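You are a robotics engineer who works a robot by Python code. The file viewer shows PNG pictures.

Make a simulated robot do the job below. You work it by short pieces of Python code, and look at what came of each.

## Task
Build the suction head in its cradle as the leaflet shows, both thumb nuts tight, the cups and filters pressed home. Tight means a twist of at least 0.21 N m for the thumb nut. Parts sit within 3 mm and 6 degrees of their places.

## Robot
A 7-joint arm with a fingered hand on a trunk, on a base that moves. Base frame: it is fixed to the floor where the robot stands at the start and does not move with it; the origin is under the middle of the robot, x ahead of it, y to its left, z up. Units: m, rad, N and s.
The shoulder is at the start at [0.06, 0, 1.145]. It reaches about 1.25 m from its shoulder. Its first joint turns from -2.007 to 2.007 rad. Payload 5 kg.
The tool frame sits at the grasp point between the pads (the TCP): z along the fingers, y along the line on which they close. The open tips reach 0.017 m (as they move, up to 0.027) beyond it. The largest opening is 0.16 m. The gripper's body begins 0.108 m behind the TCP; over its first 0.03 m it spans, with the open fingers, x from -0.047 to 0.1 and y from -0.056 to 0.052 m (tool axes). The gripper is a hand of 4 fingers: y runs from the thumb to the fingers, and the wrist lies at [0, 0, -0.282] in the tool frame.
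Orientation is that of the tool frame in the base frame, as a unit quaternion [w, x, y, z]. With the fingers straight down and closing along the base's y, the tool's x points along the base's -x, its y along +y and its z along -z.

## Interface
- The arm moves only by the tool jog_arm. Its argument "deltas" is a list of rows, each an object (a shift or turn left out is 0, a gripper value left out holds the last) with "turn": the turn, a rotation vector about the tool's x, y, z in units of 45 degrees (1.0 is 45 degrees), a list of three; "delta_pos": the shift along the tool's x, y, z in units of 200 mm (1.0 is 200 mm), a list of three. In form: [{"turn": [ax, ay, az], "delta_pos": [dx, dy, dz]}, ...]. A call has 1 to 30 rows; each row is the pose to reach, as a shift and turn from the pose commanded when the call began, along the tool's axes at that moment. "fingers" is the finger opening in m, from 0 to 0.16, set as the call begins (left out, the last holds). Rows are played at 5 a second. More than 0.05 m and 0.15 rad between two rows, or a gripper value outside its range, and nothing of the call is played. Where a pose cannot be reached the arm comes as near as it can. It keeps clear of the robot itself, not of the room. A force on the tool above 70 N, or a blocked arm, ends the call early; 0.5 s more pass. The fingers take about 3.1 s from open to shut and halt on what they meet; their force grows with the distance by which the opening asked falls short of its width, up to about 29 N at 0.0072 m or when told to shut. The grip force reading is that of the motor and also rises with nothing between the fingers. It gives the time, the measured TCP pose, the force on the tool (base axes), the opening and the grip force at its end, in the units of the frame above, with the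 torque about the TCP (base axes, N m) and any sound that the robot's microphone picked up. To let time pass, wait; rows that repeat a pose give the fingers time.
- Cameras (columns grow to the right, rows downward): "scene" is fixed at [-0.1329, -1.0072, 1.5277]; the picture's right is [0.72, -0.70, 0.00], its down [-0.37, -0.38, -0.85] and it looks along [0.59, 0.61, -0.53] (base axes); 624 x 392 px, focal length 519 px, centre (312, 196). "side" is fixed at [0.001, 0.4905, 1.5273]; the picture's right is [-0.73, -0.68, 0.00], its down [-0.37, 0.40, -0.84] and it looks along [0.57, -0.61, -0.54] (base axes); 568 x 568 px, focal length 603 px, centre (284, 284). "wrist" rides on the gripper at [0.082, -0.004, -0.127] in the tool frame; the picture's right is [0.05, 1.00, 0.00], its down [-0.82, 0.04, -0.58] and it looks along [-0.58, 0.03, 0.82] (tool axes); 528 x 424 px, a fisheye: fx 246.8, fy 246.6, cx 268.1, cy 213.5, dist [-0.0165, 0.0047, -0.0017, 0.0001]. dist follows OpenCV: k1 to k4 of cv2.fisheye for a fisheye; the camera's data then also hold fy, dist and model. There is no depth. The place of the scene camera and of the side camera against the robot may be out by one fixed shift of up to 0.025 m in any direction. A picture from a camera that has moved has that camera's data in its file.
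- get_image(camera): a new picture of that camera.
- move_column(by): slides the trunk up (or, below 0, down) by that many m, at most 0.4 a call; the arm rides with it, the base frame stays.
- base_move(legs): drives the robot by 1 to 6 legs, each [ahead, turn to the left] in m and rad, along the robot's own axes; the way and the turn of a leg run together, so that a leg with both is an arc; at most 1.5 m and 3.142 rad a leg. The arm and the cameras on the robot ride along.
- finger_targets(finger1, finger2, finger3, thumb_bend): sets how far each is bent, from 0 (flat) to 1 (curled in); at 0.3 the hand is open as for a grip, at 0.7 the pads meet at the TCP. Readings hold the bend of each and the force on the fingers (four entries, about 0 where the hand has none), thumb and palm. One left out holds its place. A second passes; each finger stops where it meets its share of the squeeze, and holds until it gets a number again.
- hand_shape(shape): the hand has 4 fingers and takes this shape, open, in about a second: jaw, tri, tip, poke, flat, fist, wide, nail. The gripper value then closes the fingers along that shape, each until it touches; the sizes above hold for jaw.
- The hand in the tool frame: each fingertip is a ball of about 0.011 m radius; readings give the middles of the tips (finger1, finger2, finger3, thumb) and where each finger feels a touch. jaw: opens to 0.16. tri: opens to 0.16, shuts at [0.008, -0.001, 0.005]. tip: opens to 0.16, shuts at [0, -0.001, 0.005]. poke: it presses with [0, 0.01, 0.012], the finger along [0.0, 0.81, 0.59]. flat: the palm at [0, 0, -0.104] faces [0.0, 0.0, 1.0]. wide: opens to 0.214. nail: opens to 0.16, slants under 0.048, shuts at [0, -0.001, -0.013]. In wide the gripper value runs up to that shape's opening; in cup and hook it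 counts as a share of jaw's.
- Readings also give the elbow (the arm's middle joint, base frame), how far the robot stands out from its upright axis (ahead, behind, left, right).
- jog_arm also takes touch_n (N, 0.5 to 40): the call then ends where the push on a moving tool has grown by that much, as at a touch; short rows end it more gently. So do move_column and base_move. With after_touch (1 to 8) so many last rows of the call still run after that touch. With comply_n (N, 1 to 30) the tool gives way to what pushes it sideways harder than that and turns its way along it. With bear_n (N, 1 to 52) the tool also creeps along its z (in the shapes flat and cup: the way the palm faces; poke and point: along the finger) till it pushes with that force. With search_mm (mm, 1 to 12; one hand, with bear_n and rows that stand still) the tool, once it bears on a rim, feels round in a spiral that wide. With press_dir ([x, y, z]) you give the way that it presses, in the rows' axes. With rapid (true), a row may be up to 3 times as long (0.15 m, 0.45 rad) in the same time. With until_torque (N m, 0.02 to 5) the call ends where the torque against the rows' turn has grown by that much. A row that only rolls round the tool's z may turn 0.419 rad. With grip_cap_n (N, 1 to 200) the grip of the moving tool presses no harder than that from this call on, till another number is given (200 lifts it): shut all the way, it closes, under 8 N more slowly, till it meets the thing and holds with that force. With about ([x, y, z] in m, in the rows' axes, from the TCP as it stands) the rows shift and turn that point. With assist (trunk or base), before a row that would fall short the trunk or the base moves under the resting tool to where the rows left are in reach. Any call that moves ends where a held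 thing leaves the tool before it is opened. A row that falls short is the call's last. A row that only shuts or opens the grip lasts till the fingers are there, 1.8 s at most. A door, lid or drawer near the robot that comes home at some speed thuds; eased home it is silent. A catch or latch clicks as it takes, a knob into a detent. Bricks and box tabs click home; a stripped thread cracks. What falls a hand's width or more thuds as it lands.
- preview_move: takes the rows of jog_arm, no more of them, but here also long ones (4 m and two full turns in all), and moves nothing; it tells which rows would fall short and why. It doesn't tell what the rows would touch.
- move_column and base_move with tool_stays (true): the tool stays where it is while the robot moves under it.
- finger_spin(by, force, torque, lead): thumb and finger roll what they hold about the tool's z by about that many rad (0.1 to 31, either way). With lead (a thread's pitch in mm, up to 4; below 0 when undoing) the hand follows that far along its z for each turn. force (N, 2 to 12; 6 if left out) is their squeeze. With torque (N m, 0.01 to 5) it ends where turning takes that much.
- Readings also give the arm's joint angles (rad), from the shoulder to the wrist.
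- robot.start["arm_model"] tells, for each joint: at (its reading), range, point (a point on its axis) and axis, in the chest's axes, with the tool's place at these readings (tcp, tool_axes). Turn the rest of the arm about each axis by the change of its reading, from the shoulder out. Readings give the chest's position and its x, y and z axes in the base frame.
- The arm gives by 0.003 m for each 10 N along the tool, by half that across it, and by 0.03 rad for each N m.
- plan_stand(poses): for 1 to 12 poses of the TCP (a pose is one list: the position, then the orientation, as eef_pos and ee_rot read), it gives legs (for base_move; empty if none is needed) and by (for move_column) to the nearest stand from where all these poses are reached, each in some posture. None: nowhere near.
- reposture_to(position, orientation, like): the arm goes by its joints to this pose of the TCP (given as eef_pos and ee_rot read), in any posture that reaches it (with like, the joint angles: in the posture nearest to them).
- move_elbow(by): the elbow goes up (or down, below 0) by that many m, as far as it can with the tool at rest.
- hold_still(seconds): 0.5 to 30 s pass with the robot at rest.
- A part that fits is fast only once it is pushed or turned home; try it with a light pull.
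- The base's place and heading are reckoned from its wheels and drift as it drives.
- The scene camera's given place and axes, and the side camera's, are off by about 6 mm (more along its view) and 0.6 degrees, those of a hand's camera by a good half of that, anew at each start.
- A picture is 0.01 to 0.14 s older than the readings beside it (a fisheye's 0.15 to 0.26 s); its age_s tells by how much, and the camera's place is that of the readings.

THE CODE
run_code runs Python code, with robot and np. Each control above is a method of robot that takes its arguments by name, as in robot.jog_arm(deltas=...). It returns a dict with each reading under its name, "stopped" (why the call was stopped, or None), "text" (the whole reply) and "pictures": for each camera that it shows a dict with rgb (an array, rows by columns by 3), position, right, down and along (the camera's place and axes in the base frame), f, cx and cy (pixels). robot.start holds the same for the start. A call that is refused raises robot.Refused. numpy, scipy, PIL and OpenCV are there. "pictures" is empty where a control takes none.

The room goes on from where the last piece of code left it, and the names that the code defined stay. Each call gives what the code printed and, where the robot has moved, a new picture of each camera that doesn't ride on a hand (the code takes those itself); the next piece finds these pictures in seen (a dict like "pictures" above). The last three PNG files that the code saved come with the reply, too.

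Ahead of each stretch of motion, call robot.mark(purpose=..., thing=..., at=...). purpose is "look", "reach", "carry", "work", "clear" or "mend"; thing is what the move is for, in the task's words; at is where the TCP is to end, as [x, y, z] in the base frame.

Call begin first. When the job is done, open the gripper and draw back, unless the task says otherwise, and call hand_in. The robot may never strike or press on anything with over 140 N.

Request:
begin()

```text
The code runs in /workdir/runs/start0.
t: 0.0
eef_pos: [0.5835, 0.2561, 1.1346]
ee_rot: [0.0, 0.0, 1.0, 0.0]
contact_force: [-0.5, 0.1, -0.2]
torque: [-0.01, 0.02, 0.0]
gripper_width: 0.1601
gripper_force: 0.2
shape: jaw
bend: [0.3, 0.3, 0.3, 0.3]
finger forces: [0.1, 0.1, 0.0, 0.0, 0.1, 0.1]
fingertips: [[0.0296, 0.0896, 0.0073], [0.0002, 0.0893, 0.0074], [-0.0298, 0.09, 0.0069], [0.0006, -0.0922, 0.0043]]
joint angles: [-0.014, 0.284, 0.524, 1.859, -0.162, 1.04, -0.967]
elbow: [0.2366, 0.0254, 1.6136]
trunk travel left (down, up): [-0.5, 0.49]
robot x, y, heading: [-0.0015, 0.0008, -0.001]
stands out: [0.651, 0.31, 0.359, 0.35]
chest position: [0.0007, 0.0006, 1.1451]
chest axes: [[1.0, 0.0, -0.0001], [0.0, 1.0, -0.0001], [0.0001, 0.0001, 1.0]]
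at 0 s; pictures: scene, side
```

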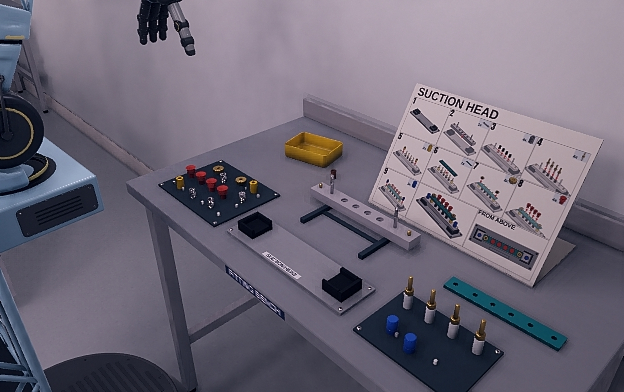

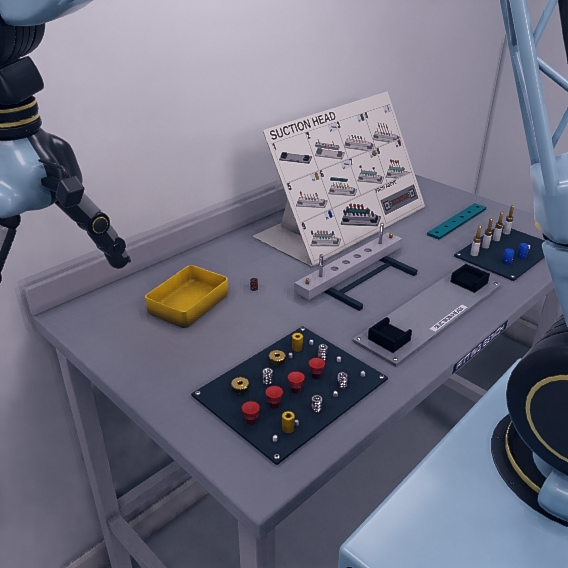

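```python
import numpy as np, cv2, json
from PIL import Image
S=robot.start
print(S.keys())
for k,v in S['pictures'].items():
    print(k,{a:(b if a!='rgb' else b.shape) for a,b in v.items()})
print(S['arm_model'])
def save(img,name,box=None,s=1):
    im=Image.fromarray(img)
    if box: im=im.crop(box)
    if s!=1: im=im.resize((int(im.width*s),int(im.height*s)),Image.LANCZOS)
    im.save(name)
w=robot.get_image(camera='wrist')
print(w.keys(), {a:(b if a!='rgb' else b.shape) for a,b in w['pictures']['wrist'].items()})
save(S['pictures']['scene']['rgb'],'a.png',(360,70,620,300),5)
save(S['pictures']['side']['rgb'],'b.png',(250,80,440,270),6)
save(w['pictures']['wrist']['rgb'],'c.png',None,2)
```

```text
dict_keys(['stopped', 'text', 't', 'eef_pos', 'ee_rot', 'contact_force', 'torque', 'gripper_width', 'gripper_force', 'shape', 'bend', 'finger forces', 'fingertips', 'joint angles', 'elbow', 'trunk travel left (down, up)', 'robot x, y, heading', 'stands out', 'chest position', 'chest axes', 'pictures', 'arm_model'])
scene {'position': array([-0.1329, -1.0072,  1.5277]), 'right': array([ 0.7152, -0.6989,  0.    ]), 'down': array([-0.3725, -0.3812, -0.8461]), 'along': array([ 0.5914,  0.6052, -0.533 ]), 'f': 518.6, 'cx': 312.0, 'cy': 196.0, 'age_s': 0.083, 'rgb': (392, 624, 3)}
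wrist {'position': array([0.5024, 0.2535, 1.2627]), 'right': array([-5.240e-02,  9.986e-01, -1.000e-04]), 'down': array([0.8153, 0.0428, 0.5773]), 'along': array([ 0.5766,  0.0301, -0.8165]), 'f': 246.8, 'cx': 268.1, 'cy': 213.5, 'fy': 246.6, 'dist': array([-0.0165,  0.0047, -0.0017,  0.0001]), 'model': 'fisheye', 'age_s': 0.234, 'rgb': (424, 528, 3)}
side {'position': array([1.0000e-03, 4.9050e-01, 1.5273e+00]), 'right': array([-0.7317, -0.6816,  0.    ]), 'down': array([-0.3714,  0.3987, -0.8385]), 'along': array([ 0.5715, -0.6136, -0.5449]), 'f': 602.9, 'cx': 284.0, 'cy': 284.0, 'age_s': 0.1, 'rgb': (568, 568, 3)}
{'at': [-0.01466, 0.28449, 0.52395, 1.85912, -0.16266, 1.04039, -0.96726], 'range': [[-1.95477, 1.95477], [-0.31416, 2.70526], [-2.56563, 2.56563], [0.03491, 2.56563], [-2.86234, 2.86234], [-2.00713, 2.00713], [-3.00197, 3.00197]], 'point': [[0.0599, -0.0001, -0.0999], [0.0599, -0.0002, 0.0001], [0.1019, 0.0004, 0.1438], [0.2355, 0.024, 0.4687], [0.362, 0.1027, 0.4309], [0.5844, 0.2562, 0.2725], [0.5844, 0.2563, 0.2025]], 'axis': [[0.0001, 0.0001, -1.0], [-0.0146, 0.9999, 0.0001], [0.2805, 0.004, 0.9598], [-0.4927, 0.8588, 0.1404], [0.7099, 0.4901, -0.5058], [-0.5677, 0.8232, 0.0007], [-0.0003, 0.0006, -1.0]], 'slides': [False, False, False, False, False, False, False], 'tcp': [0.5843, 0.2564, -0.0093], 'tool_axes': [[-1.0, -0.0003, 0.0003], [-0.0003, 1.0, 0.0006], [-0.0003, 0.0006, -1.0]]}
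dict_keys(['stopped', 'text', 'taken', 'pictures']) {'position': array([0.5024, 0.2535, 1.2627]), 'right': array([-5.240e-02,  9.986e-01, -1.000e-04]), 'down': array([0.8153, 0.0428, 0.5773]), 'along': array([ 0.5766,  0.0301, -0.8165]), 'f': 246.8, 'cx': 268.1, 'cy': 213.5, 'fy': 246.6, 'dist': array([-0.0165,  0.0047, -0.0017,  0.0001]), 'model': 'fisheye', 'age_s': 0.234, 'rgb': (424, 528, 3)}
at 0 s; pictures: a.png, b.png, c.png
```

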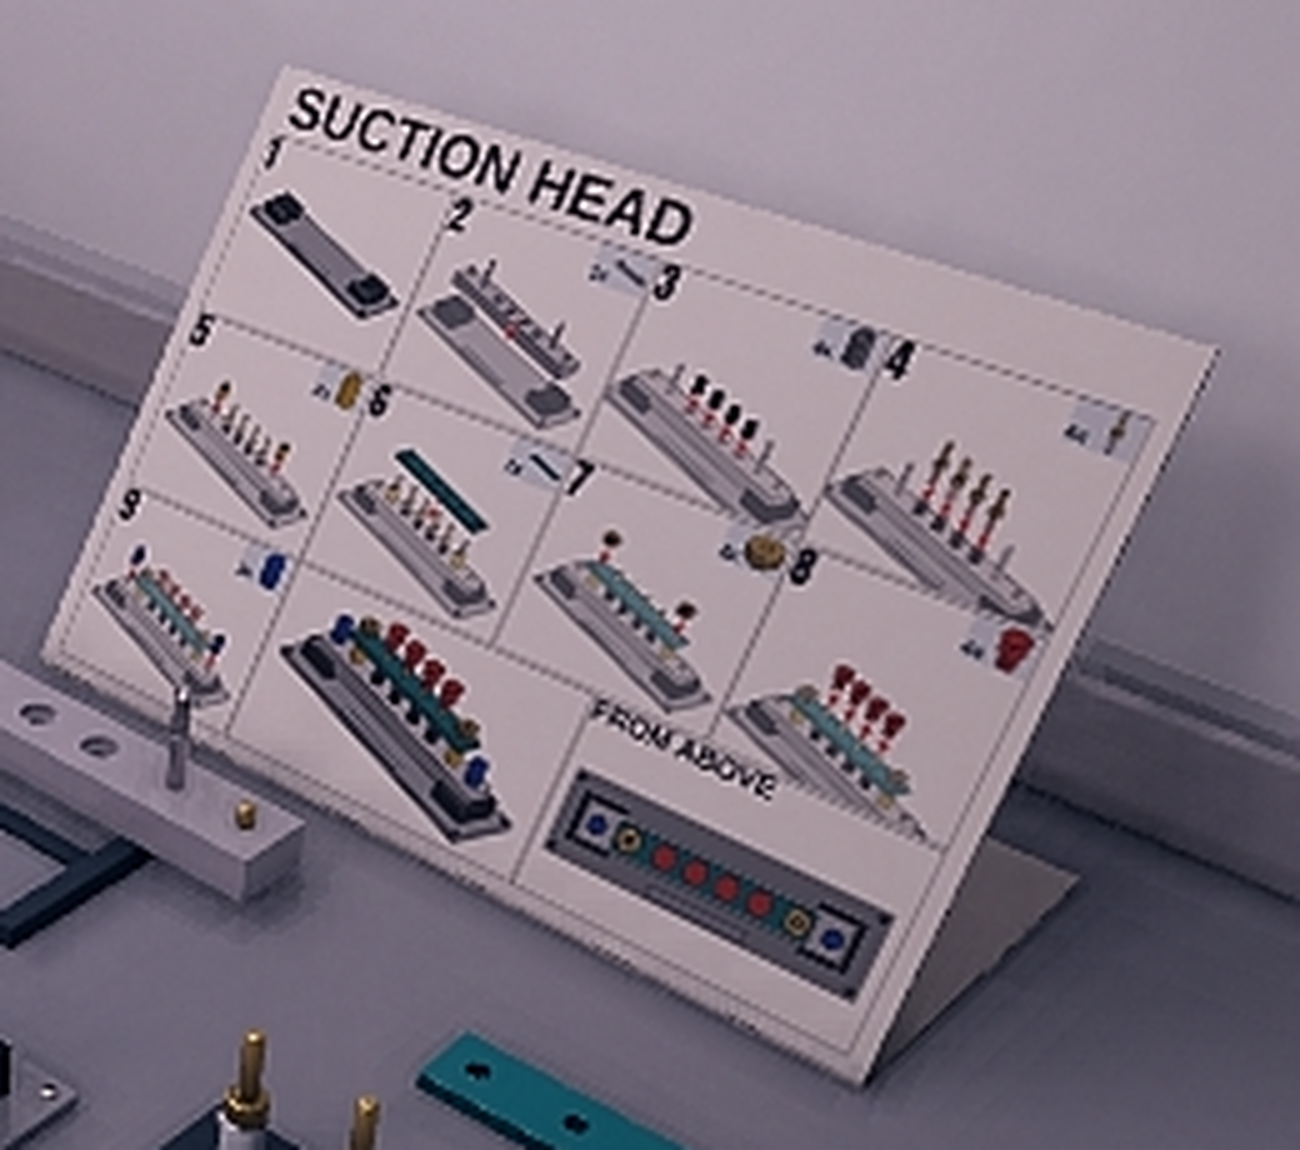

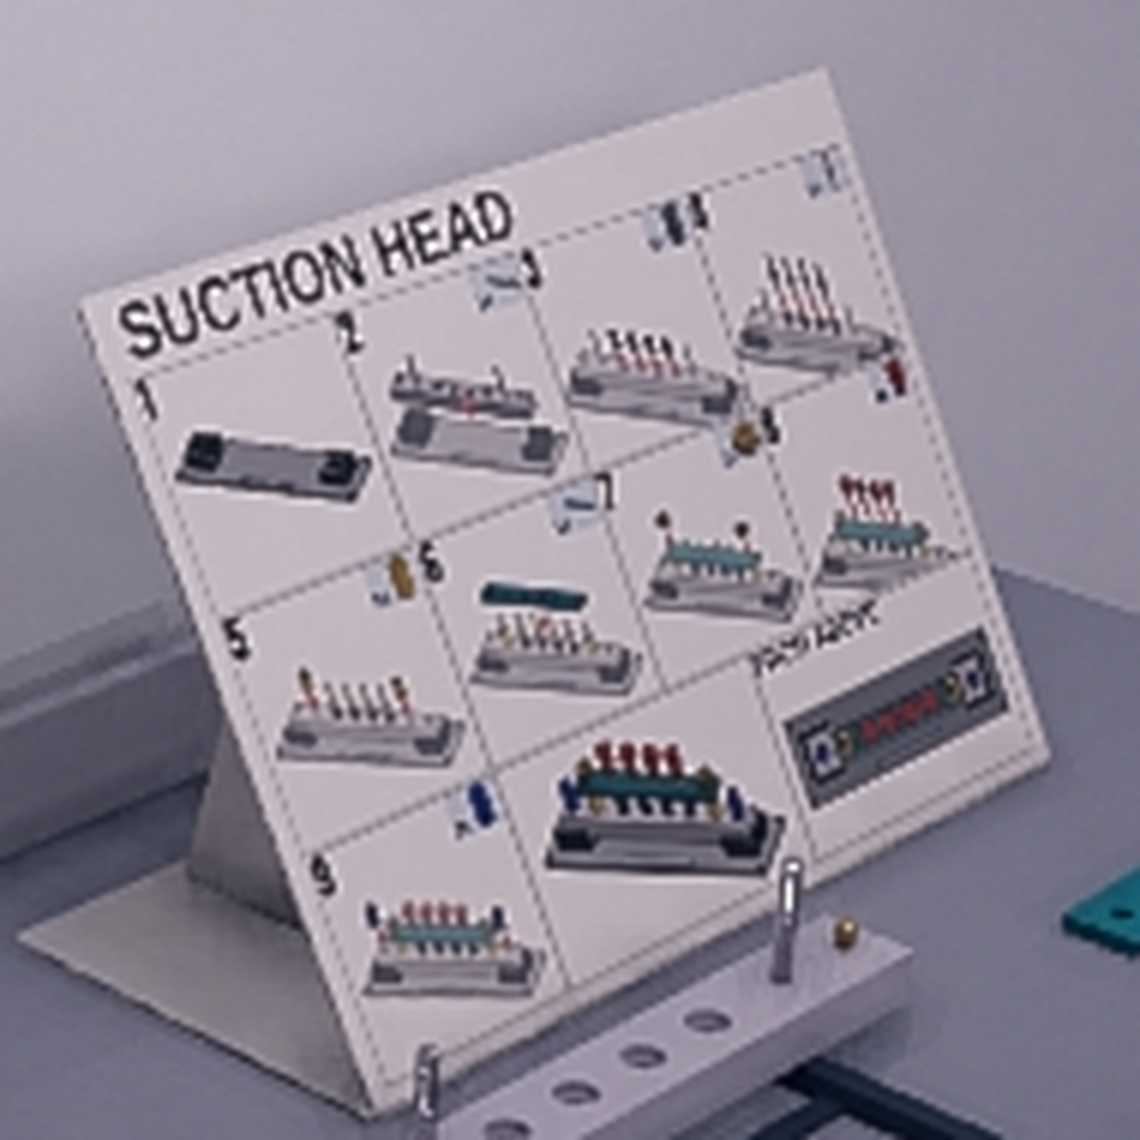

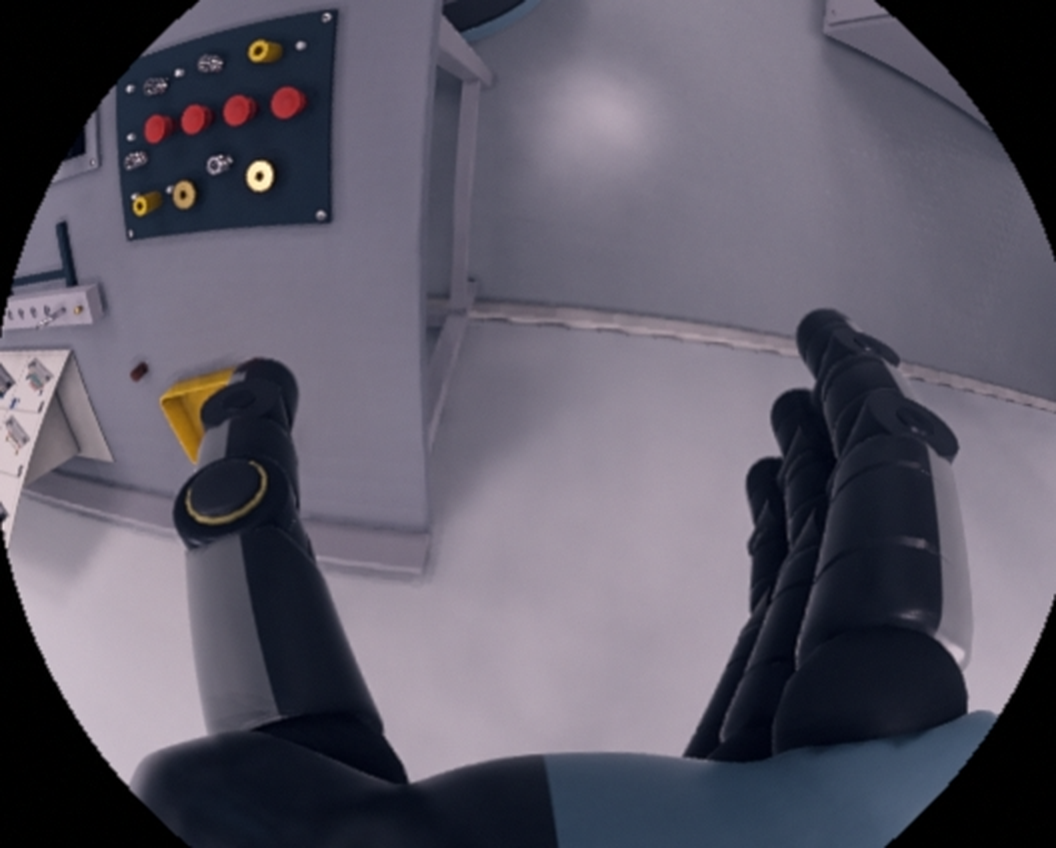

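```python
def avg(cam,n=8):
    ps=[robot.get_image(camera=cam)['pictures'][cam] for i in range(n)]
    p=dict(ps[-1]); p['rgb']=np.clip(np.mean([q['rgb'].astype(float) for q in ps],0)+.5,0,255).astype(np.uint8); return p
SC0=avg('scene'); SD0=avg('side'); W0=avg('wrist')
from PIL import ImageDraw
def zoom(p,name,box,s,pts=None,step=10,gamma=0.8,grid=True):
    img=p['rgb'] if isinstance(p,dict) else p
    img=(255*(img/255.)**gamma).astype(np.uint8)
    im=Image.fromarray(img).crop(box); im=im.resize((int(im.width*s),int(im.height*s)),Image.BICUBIC)
    d=ImageDraw.Draw(im)
    if grid:
        for x in range((box[0]//step+1)*step,box[2],step):
            X=(x-box[0])*s; d.line([X,0,X,8],fill=(255,255,0)); d.text((X+2,8),str(x),fill=(255,255,0))
        for y in range((box[1]//step+1)*step,box[3],step):
            Y=(y-box[1])*s; d.line([0,Y,8,Y],fill=(255,255,0)); d.text((10,Y-5),str(y),fill=(255,255,0))
    if pts is not None:
        for q in pts:
            X=(q[0]-box[0])*s;Y=(q[1]-box[1])*s
            d.line([X-4,Y,X+4,Y],fill=(0,255,0)); d.line([X,Y-4,X,Y+4],fill=(0,255,0))
    im.save(name)
zoom(SC0,'a.png',(215,155,435,325),6)
zoom(SD0,'b.png',(280,215,510,375),6)
zoom(SD0,'c.png',(185,315,395,470),6)
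```

```text
at 0 s; pictures: a.png, b.png, c.png
```

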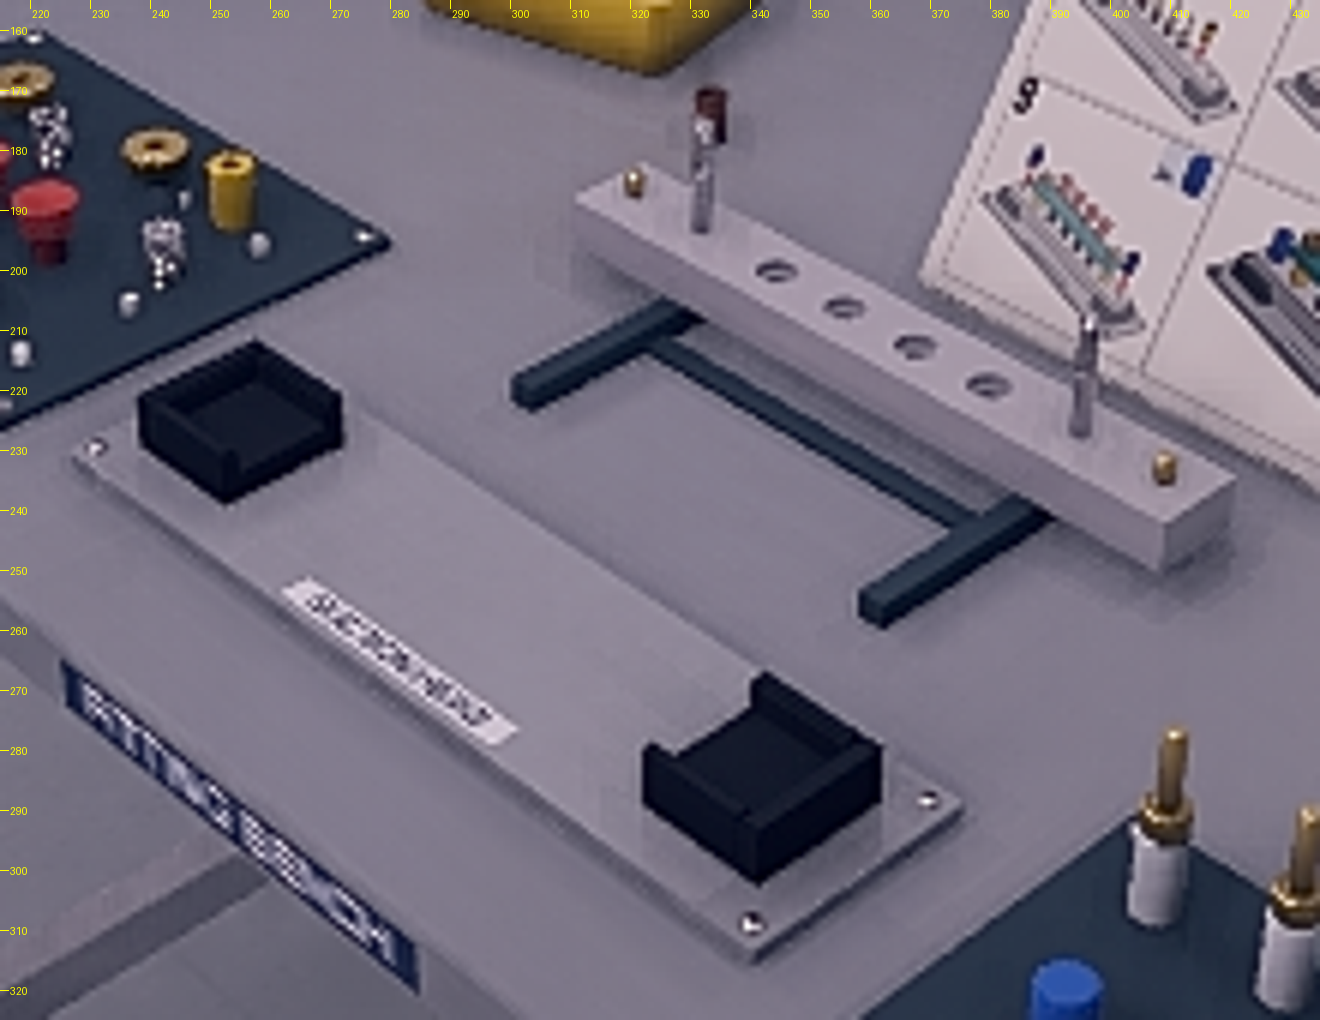

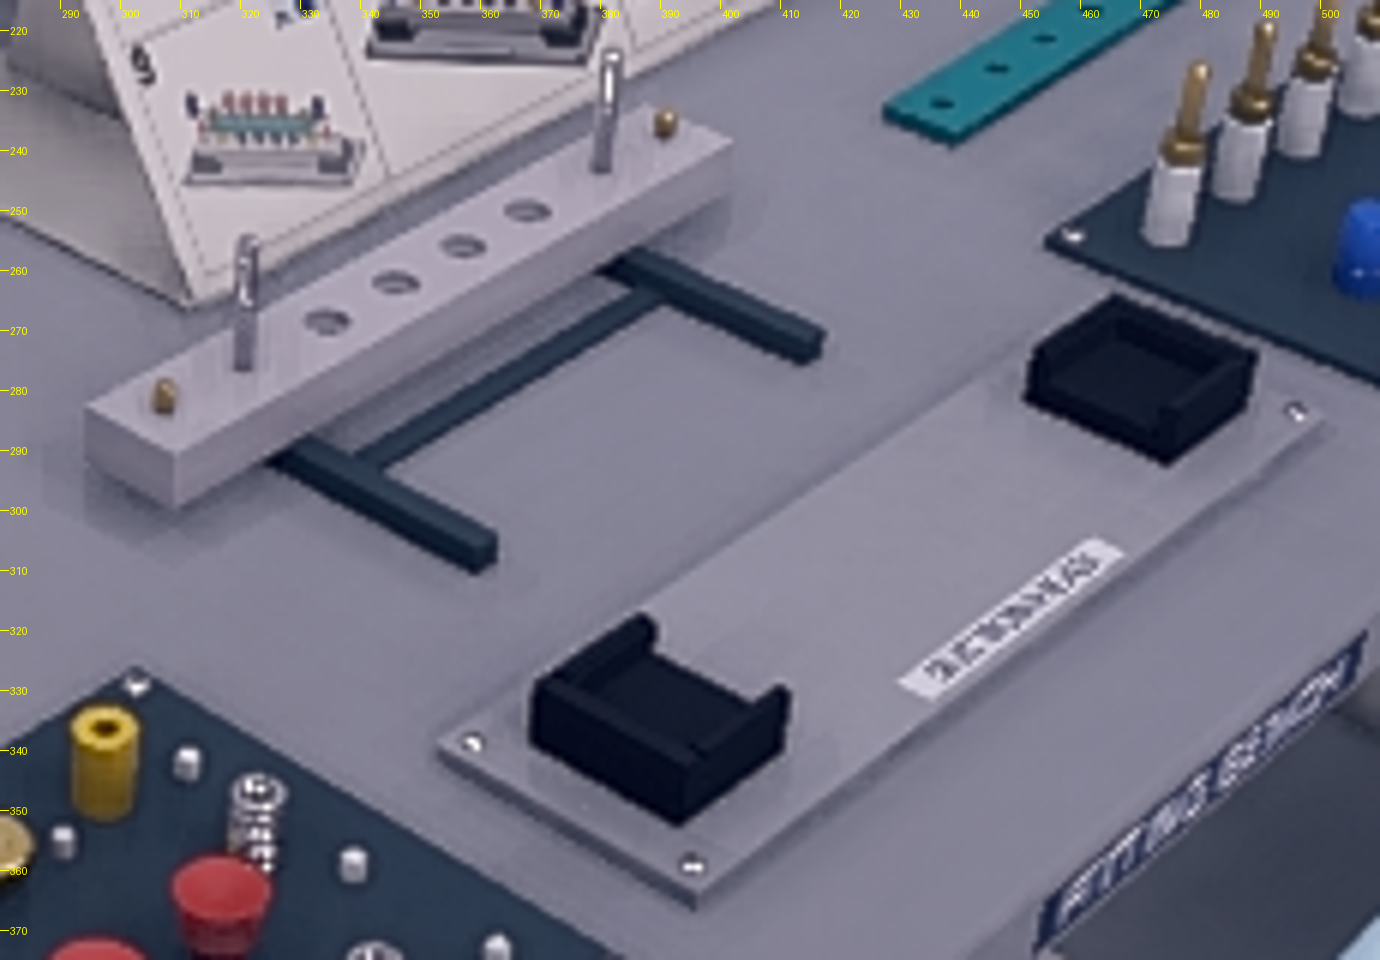

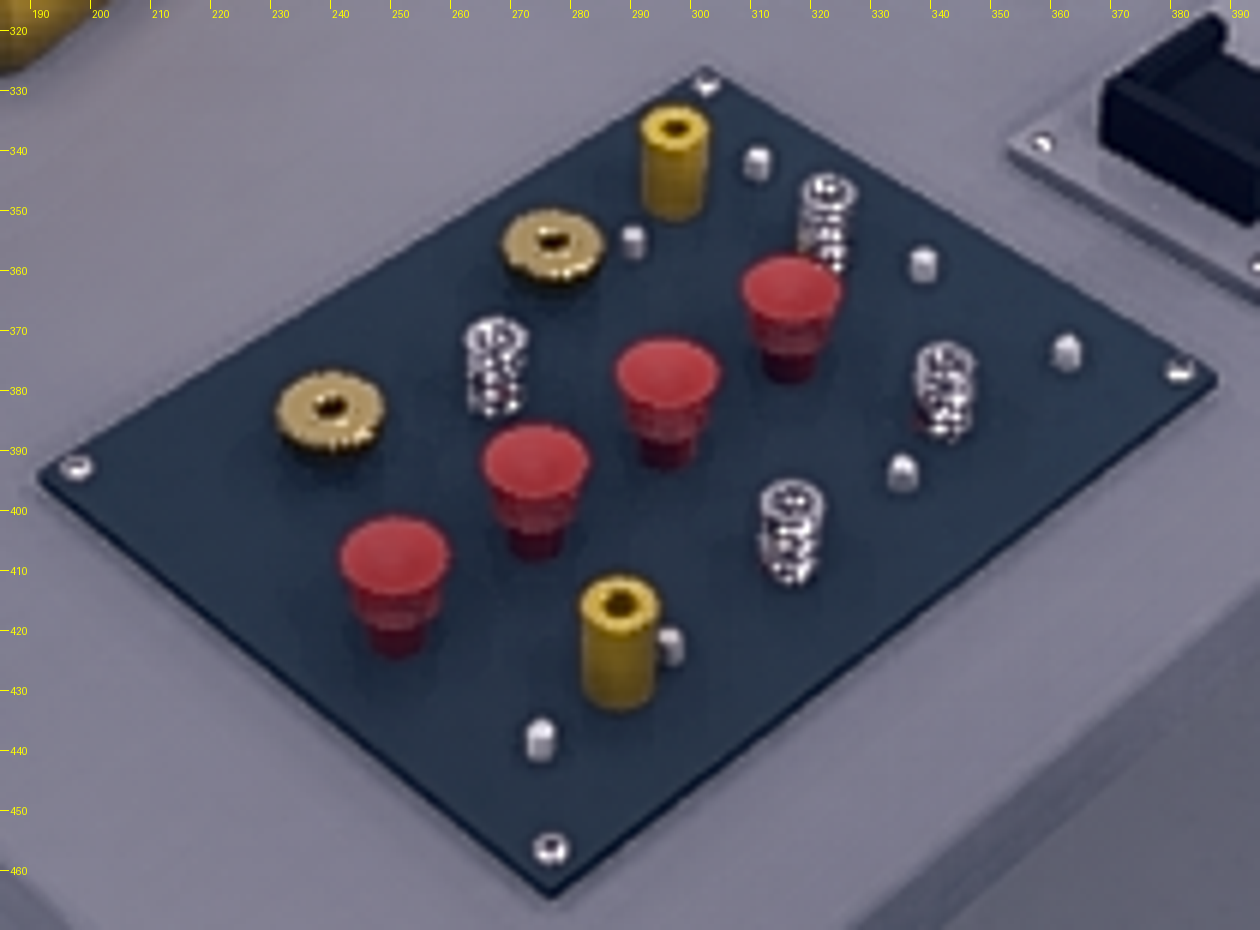

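```python
zoom(SC0,'a.png',(345,262,575,392),6)
zoom(SD0,'b.png',(420,190,560,290),9)
zoom(SC0,'c.png',(150,150,290,235),9)
```

```text
at 0 s; pictures: a.png, b.png, c.png
```

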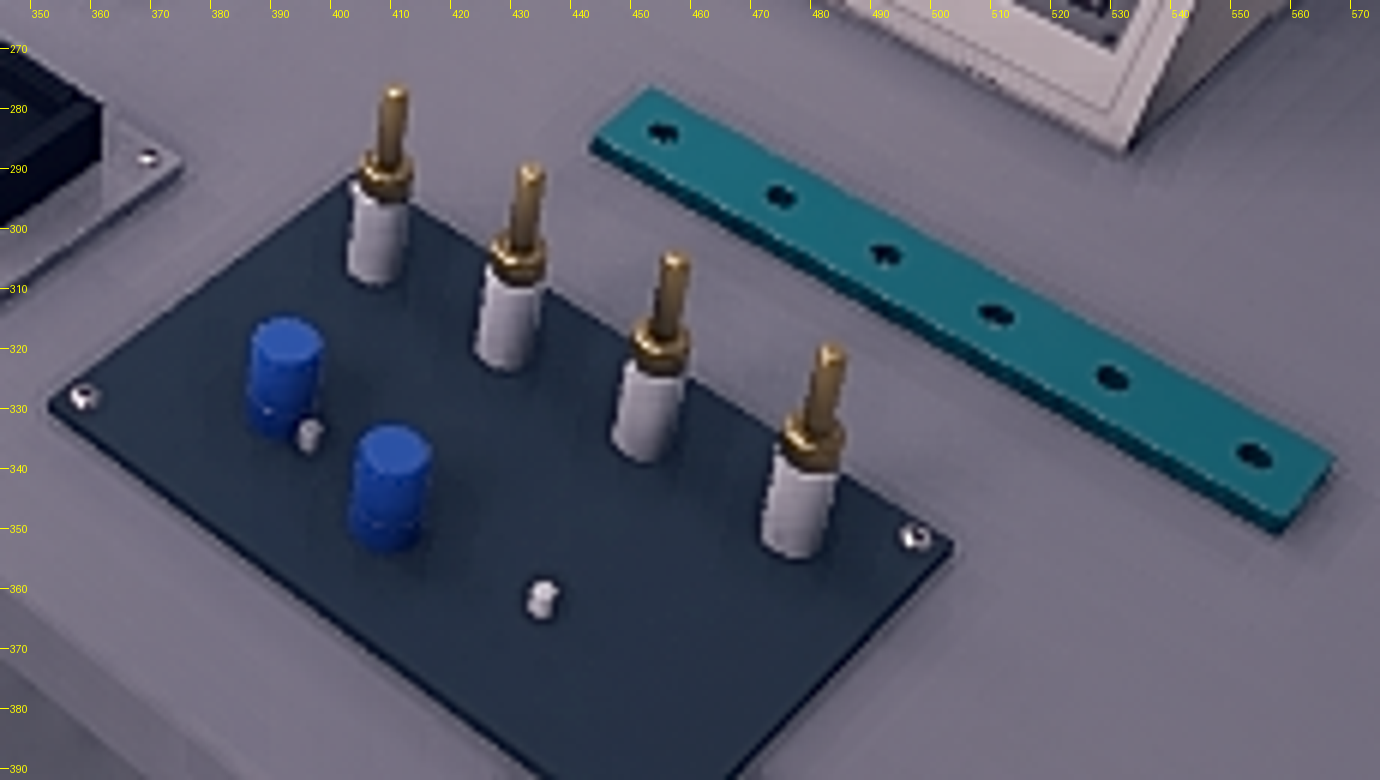

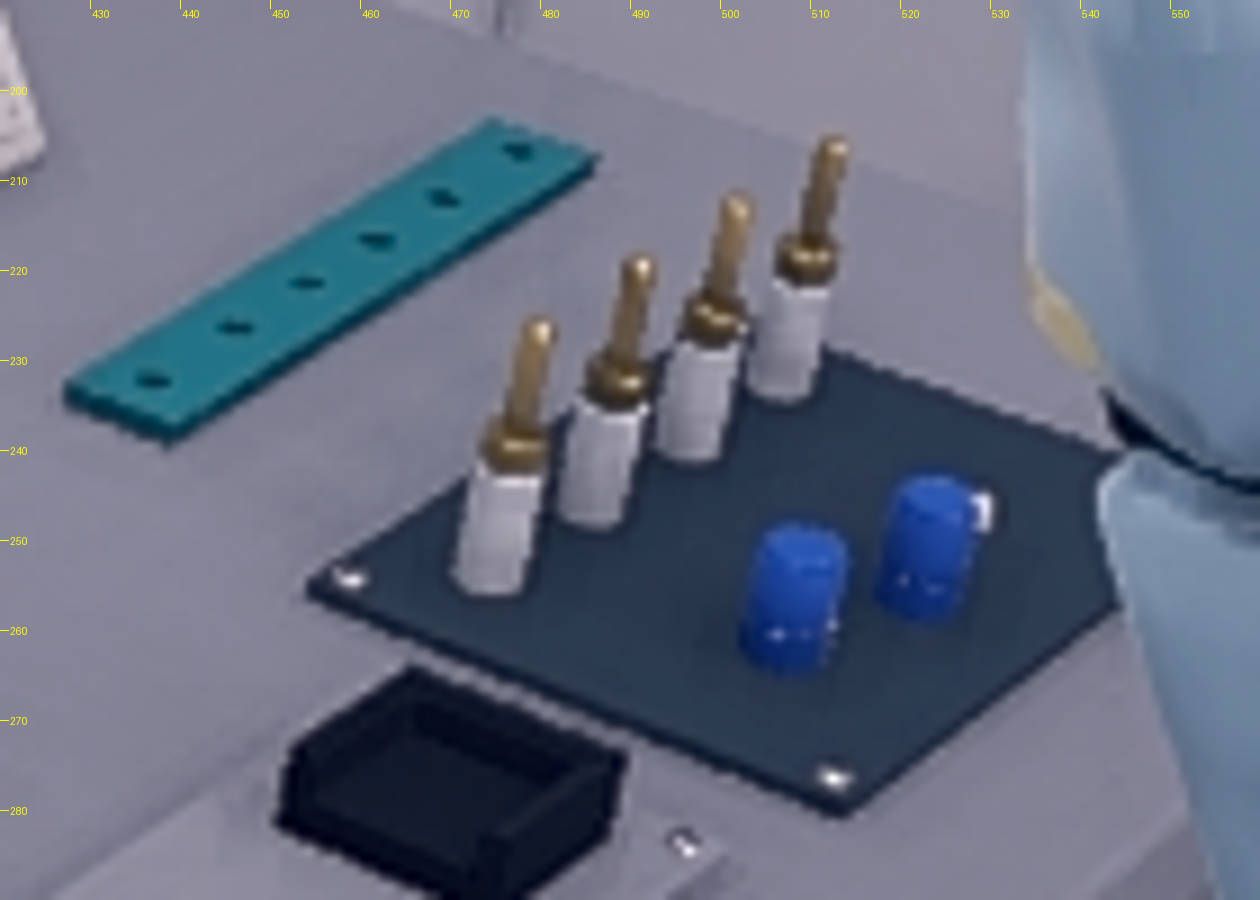

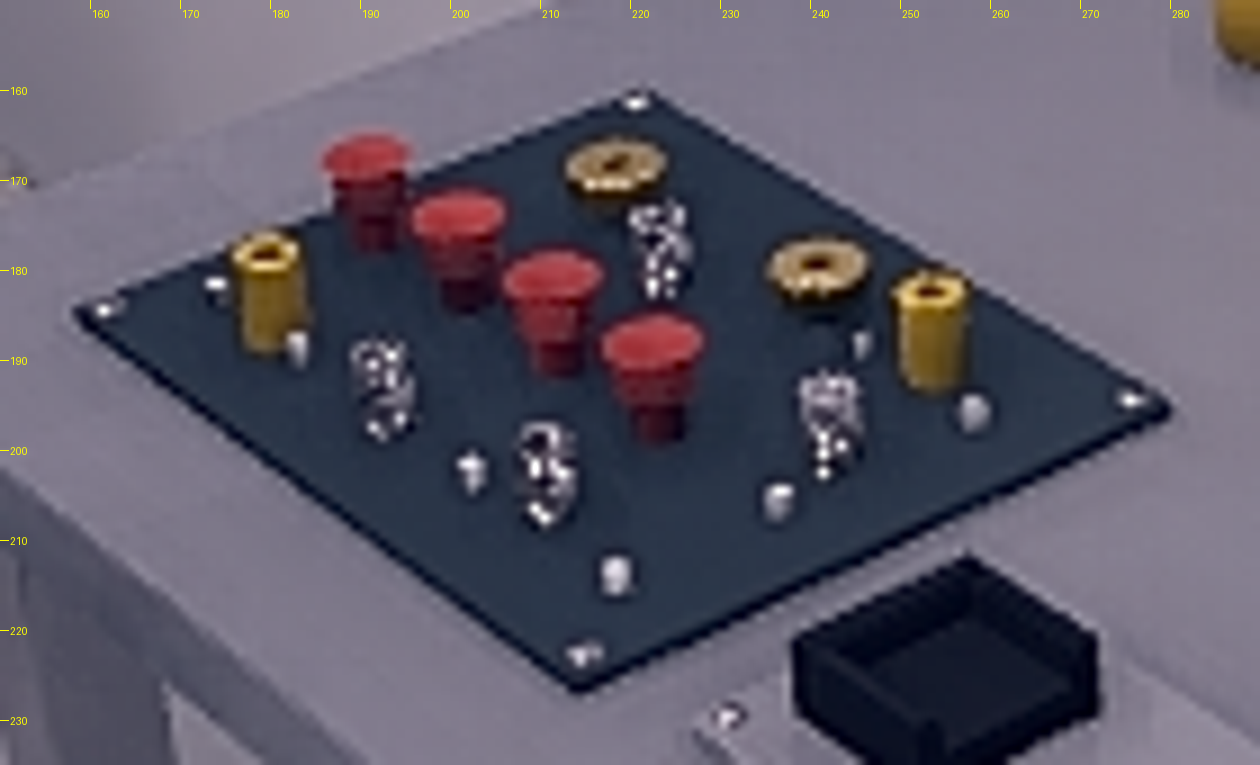

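```python
from scipy.spatial.transform import Rotation as Rot
from scipy.optimize import least_squares
np.set_printoptions(precision=4,suppress=True,linewidth=160)
def camR(p): return np.array([p['right'],p['down'],p['along']]).T
def proj(p,X):
    X=np.atleast_2d(np.array(X,float)); c=(X-p['position'])@camR(p)
    if p.get('model')=='fisheye':
        r=np.hypot(c[:,0],c[:,1])+1e-12; th=np.arctan2(r,c[:,2]); k=p['dist']
        td=th*(1+k[0]*th**2+k[1]*th**4+k[2]*th**6+k[3]*th**8)
        return np.c_[p['cx']+p['f']*td*c[:,0]/r,p['cy']+p['fy']*td*c[:,1]/r]
    return np.c_[p['cx']+p['f']*c[:,0]/c[:,2],p['cy']+p['f']*c[:,1]/c[:,2]]
def ray(p,uv):
    if p.get('model')=='fisheye':
        a=(uv[0]-p['cx'])/p['f'];b=(uv[1]-p['cy'])/p['fy'];td=np.hypot(a,b)+1e-12;th=td;k=p['dist']
        for i in range(20): th=td/(1+k[0]*th**2+k[1]*th**4+k[2]*th**6+k[3]*th**8)
        d=np.array([np.sin(th)*a/td,np.sin(th)*b/td,np.cos(th)])
    else: d=np.array([(uv[0]-p['cx'])/p['f'],(uv[1]-p['cy'])/p['f'],1])
    d=camR(p)@d; return d/np.linalg.norm(d)
def onz(p,uv,z):
    d=ray(p,uv); return p['position']+d*(z-p['position'][2])/d[2]
def tri(obs):
    A=np.zeros((3,3));b=np.zeros(3)
    for p,uv in obs:
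        d=ray(p,uv);M=np.eye(3)-np.outer(d,d);A+=M;b+=M@p['position']
    X=np.linalg.solve(A,b)
    return X,[np.round(proj(p,X)[0]-uv,1) for p,uv in obs]
def z2p(box,s): return lambda x,y:(box[0]+x/s,box[1]+y/s)
a1=z2p((215,155),6); b1=z2p((280,215),6); c1=z2p((185,315),6); a2=z2p((345,262),6); b2=z2p((420,190),9); c2=z2p((150,150),9)
F={ # name: scene, side
'cs_LF':(a1(96,447),b1(692,865)),'cs_RF':(a1(751,924),b1(1296,410)),
'nipL':(a1(633,176),b1(165,388)),'studLtop':(a1(704,120),b1(248,241)),'studLbase':(a1(703,229),b1(244,366)),
'h1':(a1(776,270),b1(327,321)),'h2':(a1(843,307),b1(395,282)),'h3':(a1(914,346),b1(463,246)),'h4':(a1(988,385),b1(527,210)),
'studRtop':(a1(1088,316),b1(612,53)),'studRbase':(a1(1080,432),b1(602,168)),'nipR':(a1(1164,459),b1(666,116)),
'mLF':(a1(576,197),b1(176,452)),'mLB':(a1(643,163),b1(86,407)),'mRF':(a1(1163,526),b1(733,143)),'mRB':(a1(1235,479),b1(648,104)),
'ls_LB':(c2(636,102),c1(77,467)),'ls_LF':(c2(106,309),c1(551,848)),'ls_RF':(c2(583,655),c1(1180,371)),'ls_RB':(c2(1131,400),c1(706,83)),
'cup1':(c2(367,157),c1(394,555)),'cup2':(c2(459,212),c1(535,460)),'cup3':(c2(553,274),c1(667,372)),'cup4':(c2(652,340),c1(791,288)),
'nut1':(c2(616,164),c1(331,407)),'nut2':(c2(819,263),c1(553,241)),
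'sp1':(c2(266,252),c1(620,603)),'sp2':(c2(931,291),c1(675,128)),
'spr1':(c2(378,355),c1(792,498)),'spr2':(c2(546,438),c1(945,360)),'spr3':(c2(657,216),c1(496,335)),'spr4':(c2(829,386),c1(828,190)),
'pl1':(a2(396,92),b2(540,323)),'pl2':(a2(532,170),b2(640,261)),'pl3':(a2(676,258),b2(738,199)),'pl4':(a2(831,350),b2(834,142)),
'fi1':(a2(287,339),b2(803,546)),'fi2':(a2(393,449),b2(936,496)),
'ph1':(a2(663,132),b2(153,380)),'ph2':(a2(781,196),b2(235,327)),'ph3':(a2(885,254),b2(307,283)),'ph4':(a2(996,314),b2(377,240)),'ph5':(a2(1113,377),b2(445,198)),'ph6':(a2(1254,456),b2(518,151)),
'rs_LF':(a2(84,396),b2(834,777)),
'pcLF':(a2(592,139),b2(168,430)),'pcLB':(a2(651,87),b2(66,385)),'pcRF':(a2(1281,518),b2(599,156)),'pcRB':(a2(1335,459),b2(494,118)),
}
for k,(u,v) in F.items():
    X,r=tri([(SC0,u),(SD0,v)]); print(k,X,r)
zoom(W0,'a.png',(0,0,200,200),6)
```

```text
cs_LF [ 0.3954 -0.2164  0.8574] [array([ 2. , -2.4]), array([2.4, 3.3])]
cs_RF [ 0.3834 -0.5548  0.8591] [array([ 1.2, -1.6]), array([1.1, 1.4])]
nipL [ 0.6322 -0.2586  0.8939] [array([ 1.5, -2.6]), array([1.7, 3.3])]
studLtop [ 0.6316 -0.2962  0.9342] [array([ 1.2, -2.2]), array([1.3, 2.7])]
studLbase [ 0.6318 -0.2974  0.8855] [array([ 1.4, -2.3]), array([1.5, 2.8])]
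h1 [ 0.6297 -0.3382  0.8857] [array([ 1.3, -2.2]), array([1.4, 2.7])]
h2 [ 0.6285 -0.3736  0.8859] [array([ 1.4, -2.3]), array([1.4, 2.6])]
h3 [ 0.627  -0.4097  0.8858] [array([ 1.3, -2.2]), array([1.3, 2.4])]
h4 [ 0.6261 -0.4454  0.886 ] [array([ 1.2, -2. ]), array([1.1, 2.2])]
studRtop [ 0.6244 -0.4861  0.9348] [array([ 0.9, -1.6]), array([0.8, 1.6])]
studRbase [ 0.6246 -0.4881  0.8869] [array([ 1.1, -1.8]), array([1. , 1.8])]
nipR [ 0.6231 -0.5247  0.8946] [array([ 1. , -1.7]), array([0.9, 1.7])]
mLF [ 0.6146 -0.2439  0.8848] [array([ 1.5, -2.4]), array([1.7, 3.1])]
mLB [ 0.653  -0.2436  0.8848] [array([ 1.4, -2.4]), array([1.6, 3.2])]
mRF [ 0.6032 -0.5403  0.8846] [array([ 1. , -1.7]), array([0.9, 1.6])]
mRB [ 0.6421 -0.5422  0.8857] [array([ 1. , -1.8]), array([0.9, 1.7])]
ls_LB [0.5743 0.0671 0.8556] [array([ 2.2, -3.2]), array([3.4, 6. ])]
ls_LF [0.3957 0.0725 0.8532] [array([ 2.9, -3.1]), array([4.4, 6.5])]
ls_RF [ 0.3875 -0.1664  0.8546] [array([ 2.2, -2.5]), array([2.7, 3.7])]
ls_RB [ 0.5654 -0.1715  0.8566] [array([ 2. , -2.9]), array([2.4, 4.1])]
cup1 [0.471  0.0504 0.8821] [array([ 2.4, -3.1]), array([3.6, 5.9])]
cup2 [0.4694 0.0026 0.8831] [array([ 2.2, -2.8]), array([3.2, 5.1])]
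cup3 [ 0.4675 -0.045   0.8833] [array([ 2.1, -2.7]), array([2.9, 4.6])]
cup4 [ 0.4657 -0.0928  0.8834] [array([ 2.1, -2.7]), array([2.8, 4.4])]
nut1 [0.5311 0.0156 0.8703] [array([ 2.2, -3.1]), array([3.2, 5.4])]
nut2 [ 0.5358 -0.0734  0.8712] [array([ 2. , -2.8]), array([2.7, 4.5])]
sp1 [0.4203 0.0234 0.8815] [array([ 2.5, -2.9]), array([3.6, 5.5])]
sp2 [ 0.5358 -0.1237  0.8829] [array([ 1.9, -2.7]), array([2.4, 4.1])]
spr1 [ 0.4165 -0.037   0.8763] [array([ 2.6, -3. ]), array([3.6, 5.3])]
spr2 [ 0.4222 -0.105   0.8767] [array([ 2.2, -2.6]), array([2.8, 4.2])]
spr3 [ 0.5139 -0.0289  0.8775] [array([ 2.2, -3. ]), array([3.1, 5.1])]
spr4 [ 0.49   -0.1373  0.8779] [array([ 2. , -2.7]), array([2.5, 4. ])]
pl1 [ 0.4748 -0.6347  0.9275] [array([ 0.9, -1.4]), array([0.7, 1.2])]
pl2 [ 0.4737 -0.6818  0.9278] [array([ 0.6, -1. ]), array([0.5, 0.8])]
pl3 [ 0.4719 -0.7294  0.928 ] [array([ 0.6, -0.9]), array([0.4, 0.7])]
pl4 [ 0.4698 -0.7768  0.9284] [array([ 0.3, -0.5]), array([0.2, 0.3])]
fi1 [ 0.408  -0.6512  0.8865] [array([ 0.8, -1.1]), array([0.6, 0.9])]
fi2 [ 0.396  -0.6965  0.8863] [array([ 0.7, -1. ]), array([0.5, 0.7])]
ph1 [ 0.5869 -0.664   0.8603] [array([ 0.7, -1.1]), array([0.5, 0.9])]
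ph2 [ 0.5874 -0.7057  0.86  ] [array([ 0.6, -1. ]), array([0.4, 0.8])]
ph3 [ 0.5866 -0.7413  0.8603] [array([ 0.5, -0.8]), array([0.4, 0.6])]
ph4 [ 0.5861 -0.7773  0.8606] [array([ 0.3, -0.6]), array([0.2, 0.4])]
ph5 [ 0.5857 -0.8133  0.861 ] [array([ 0.1, -0.3]), array([0.1, 0.2])]
ph6 [ 0.5857 -0.8548  0.8608] [array([ 0.1, -0.3]), array([0.1, 0.2])]
rs_LF [ 0.3732 -0.6079  0.8569] [array([ 0.8, -1.1]), array([0.7, 0.9])]
pcLF [ 0.5722 -0.6482  0.8569] [array([ 0.8, -1.3]), array([0.6, 1.1])]
pcLB [ 0.6036 -0.6489  0.8591] [array([ 0.5, -0.9]), array([0.4, 0.8])]
pcRF [ 0.5689 -0.8697  0.8601] [array([-0.1,  0.1]), array([-0. , -0.1])]
pcRB [ 0.6016 -0.871   0.8601] [array([ 0.1, -0.3]), array([0.1, 0.2])]
at 0 s; pictures: a.png
```

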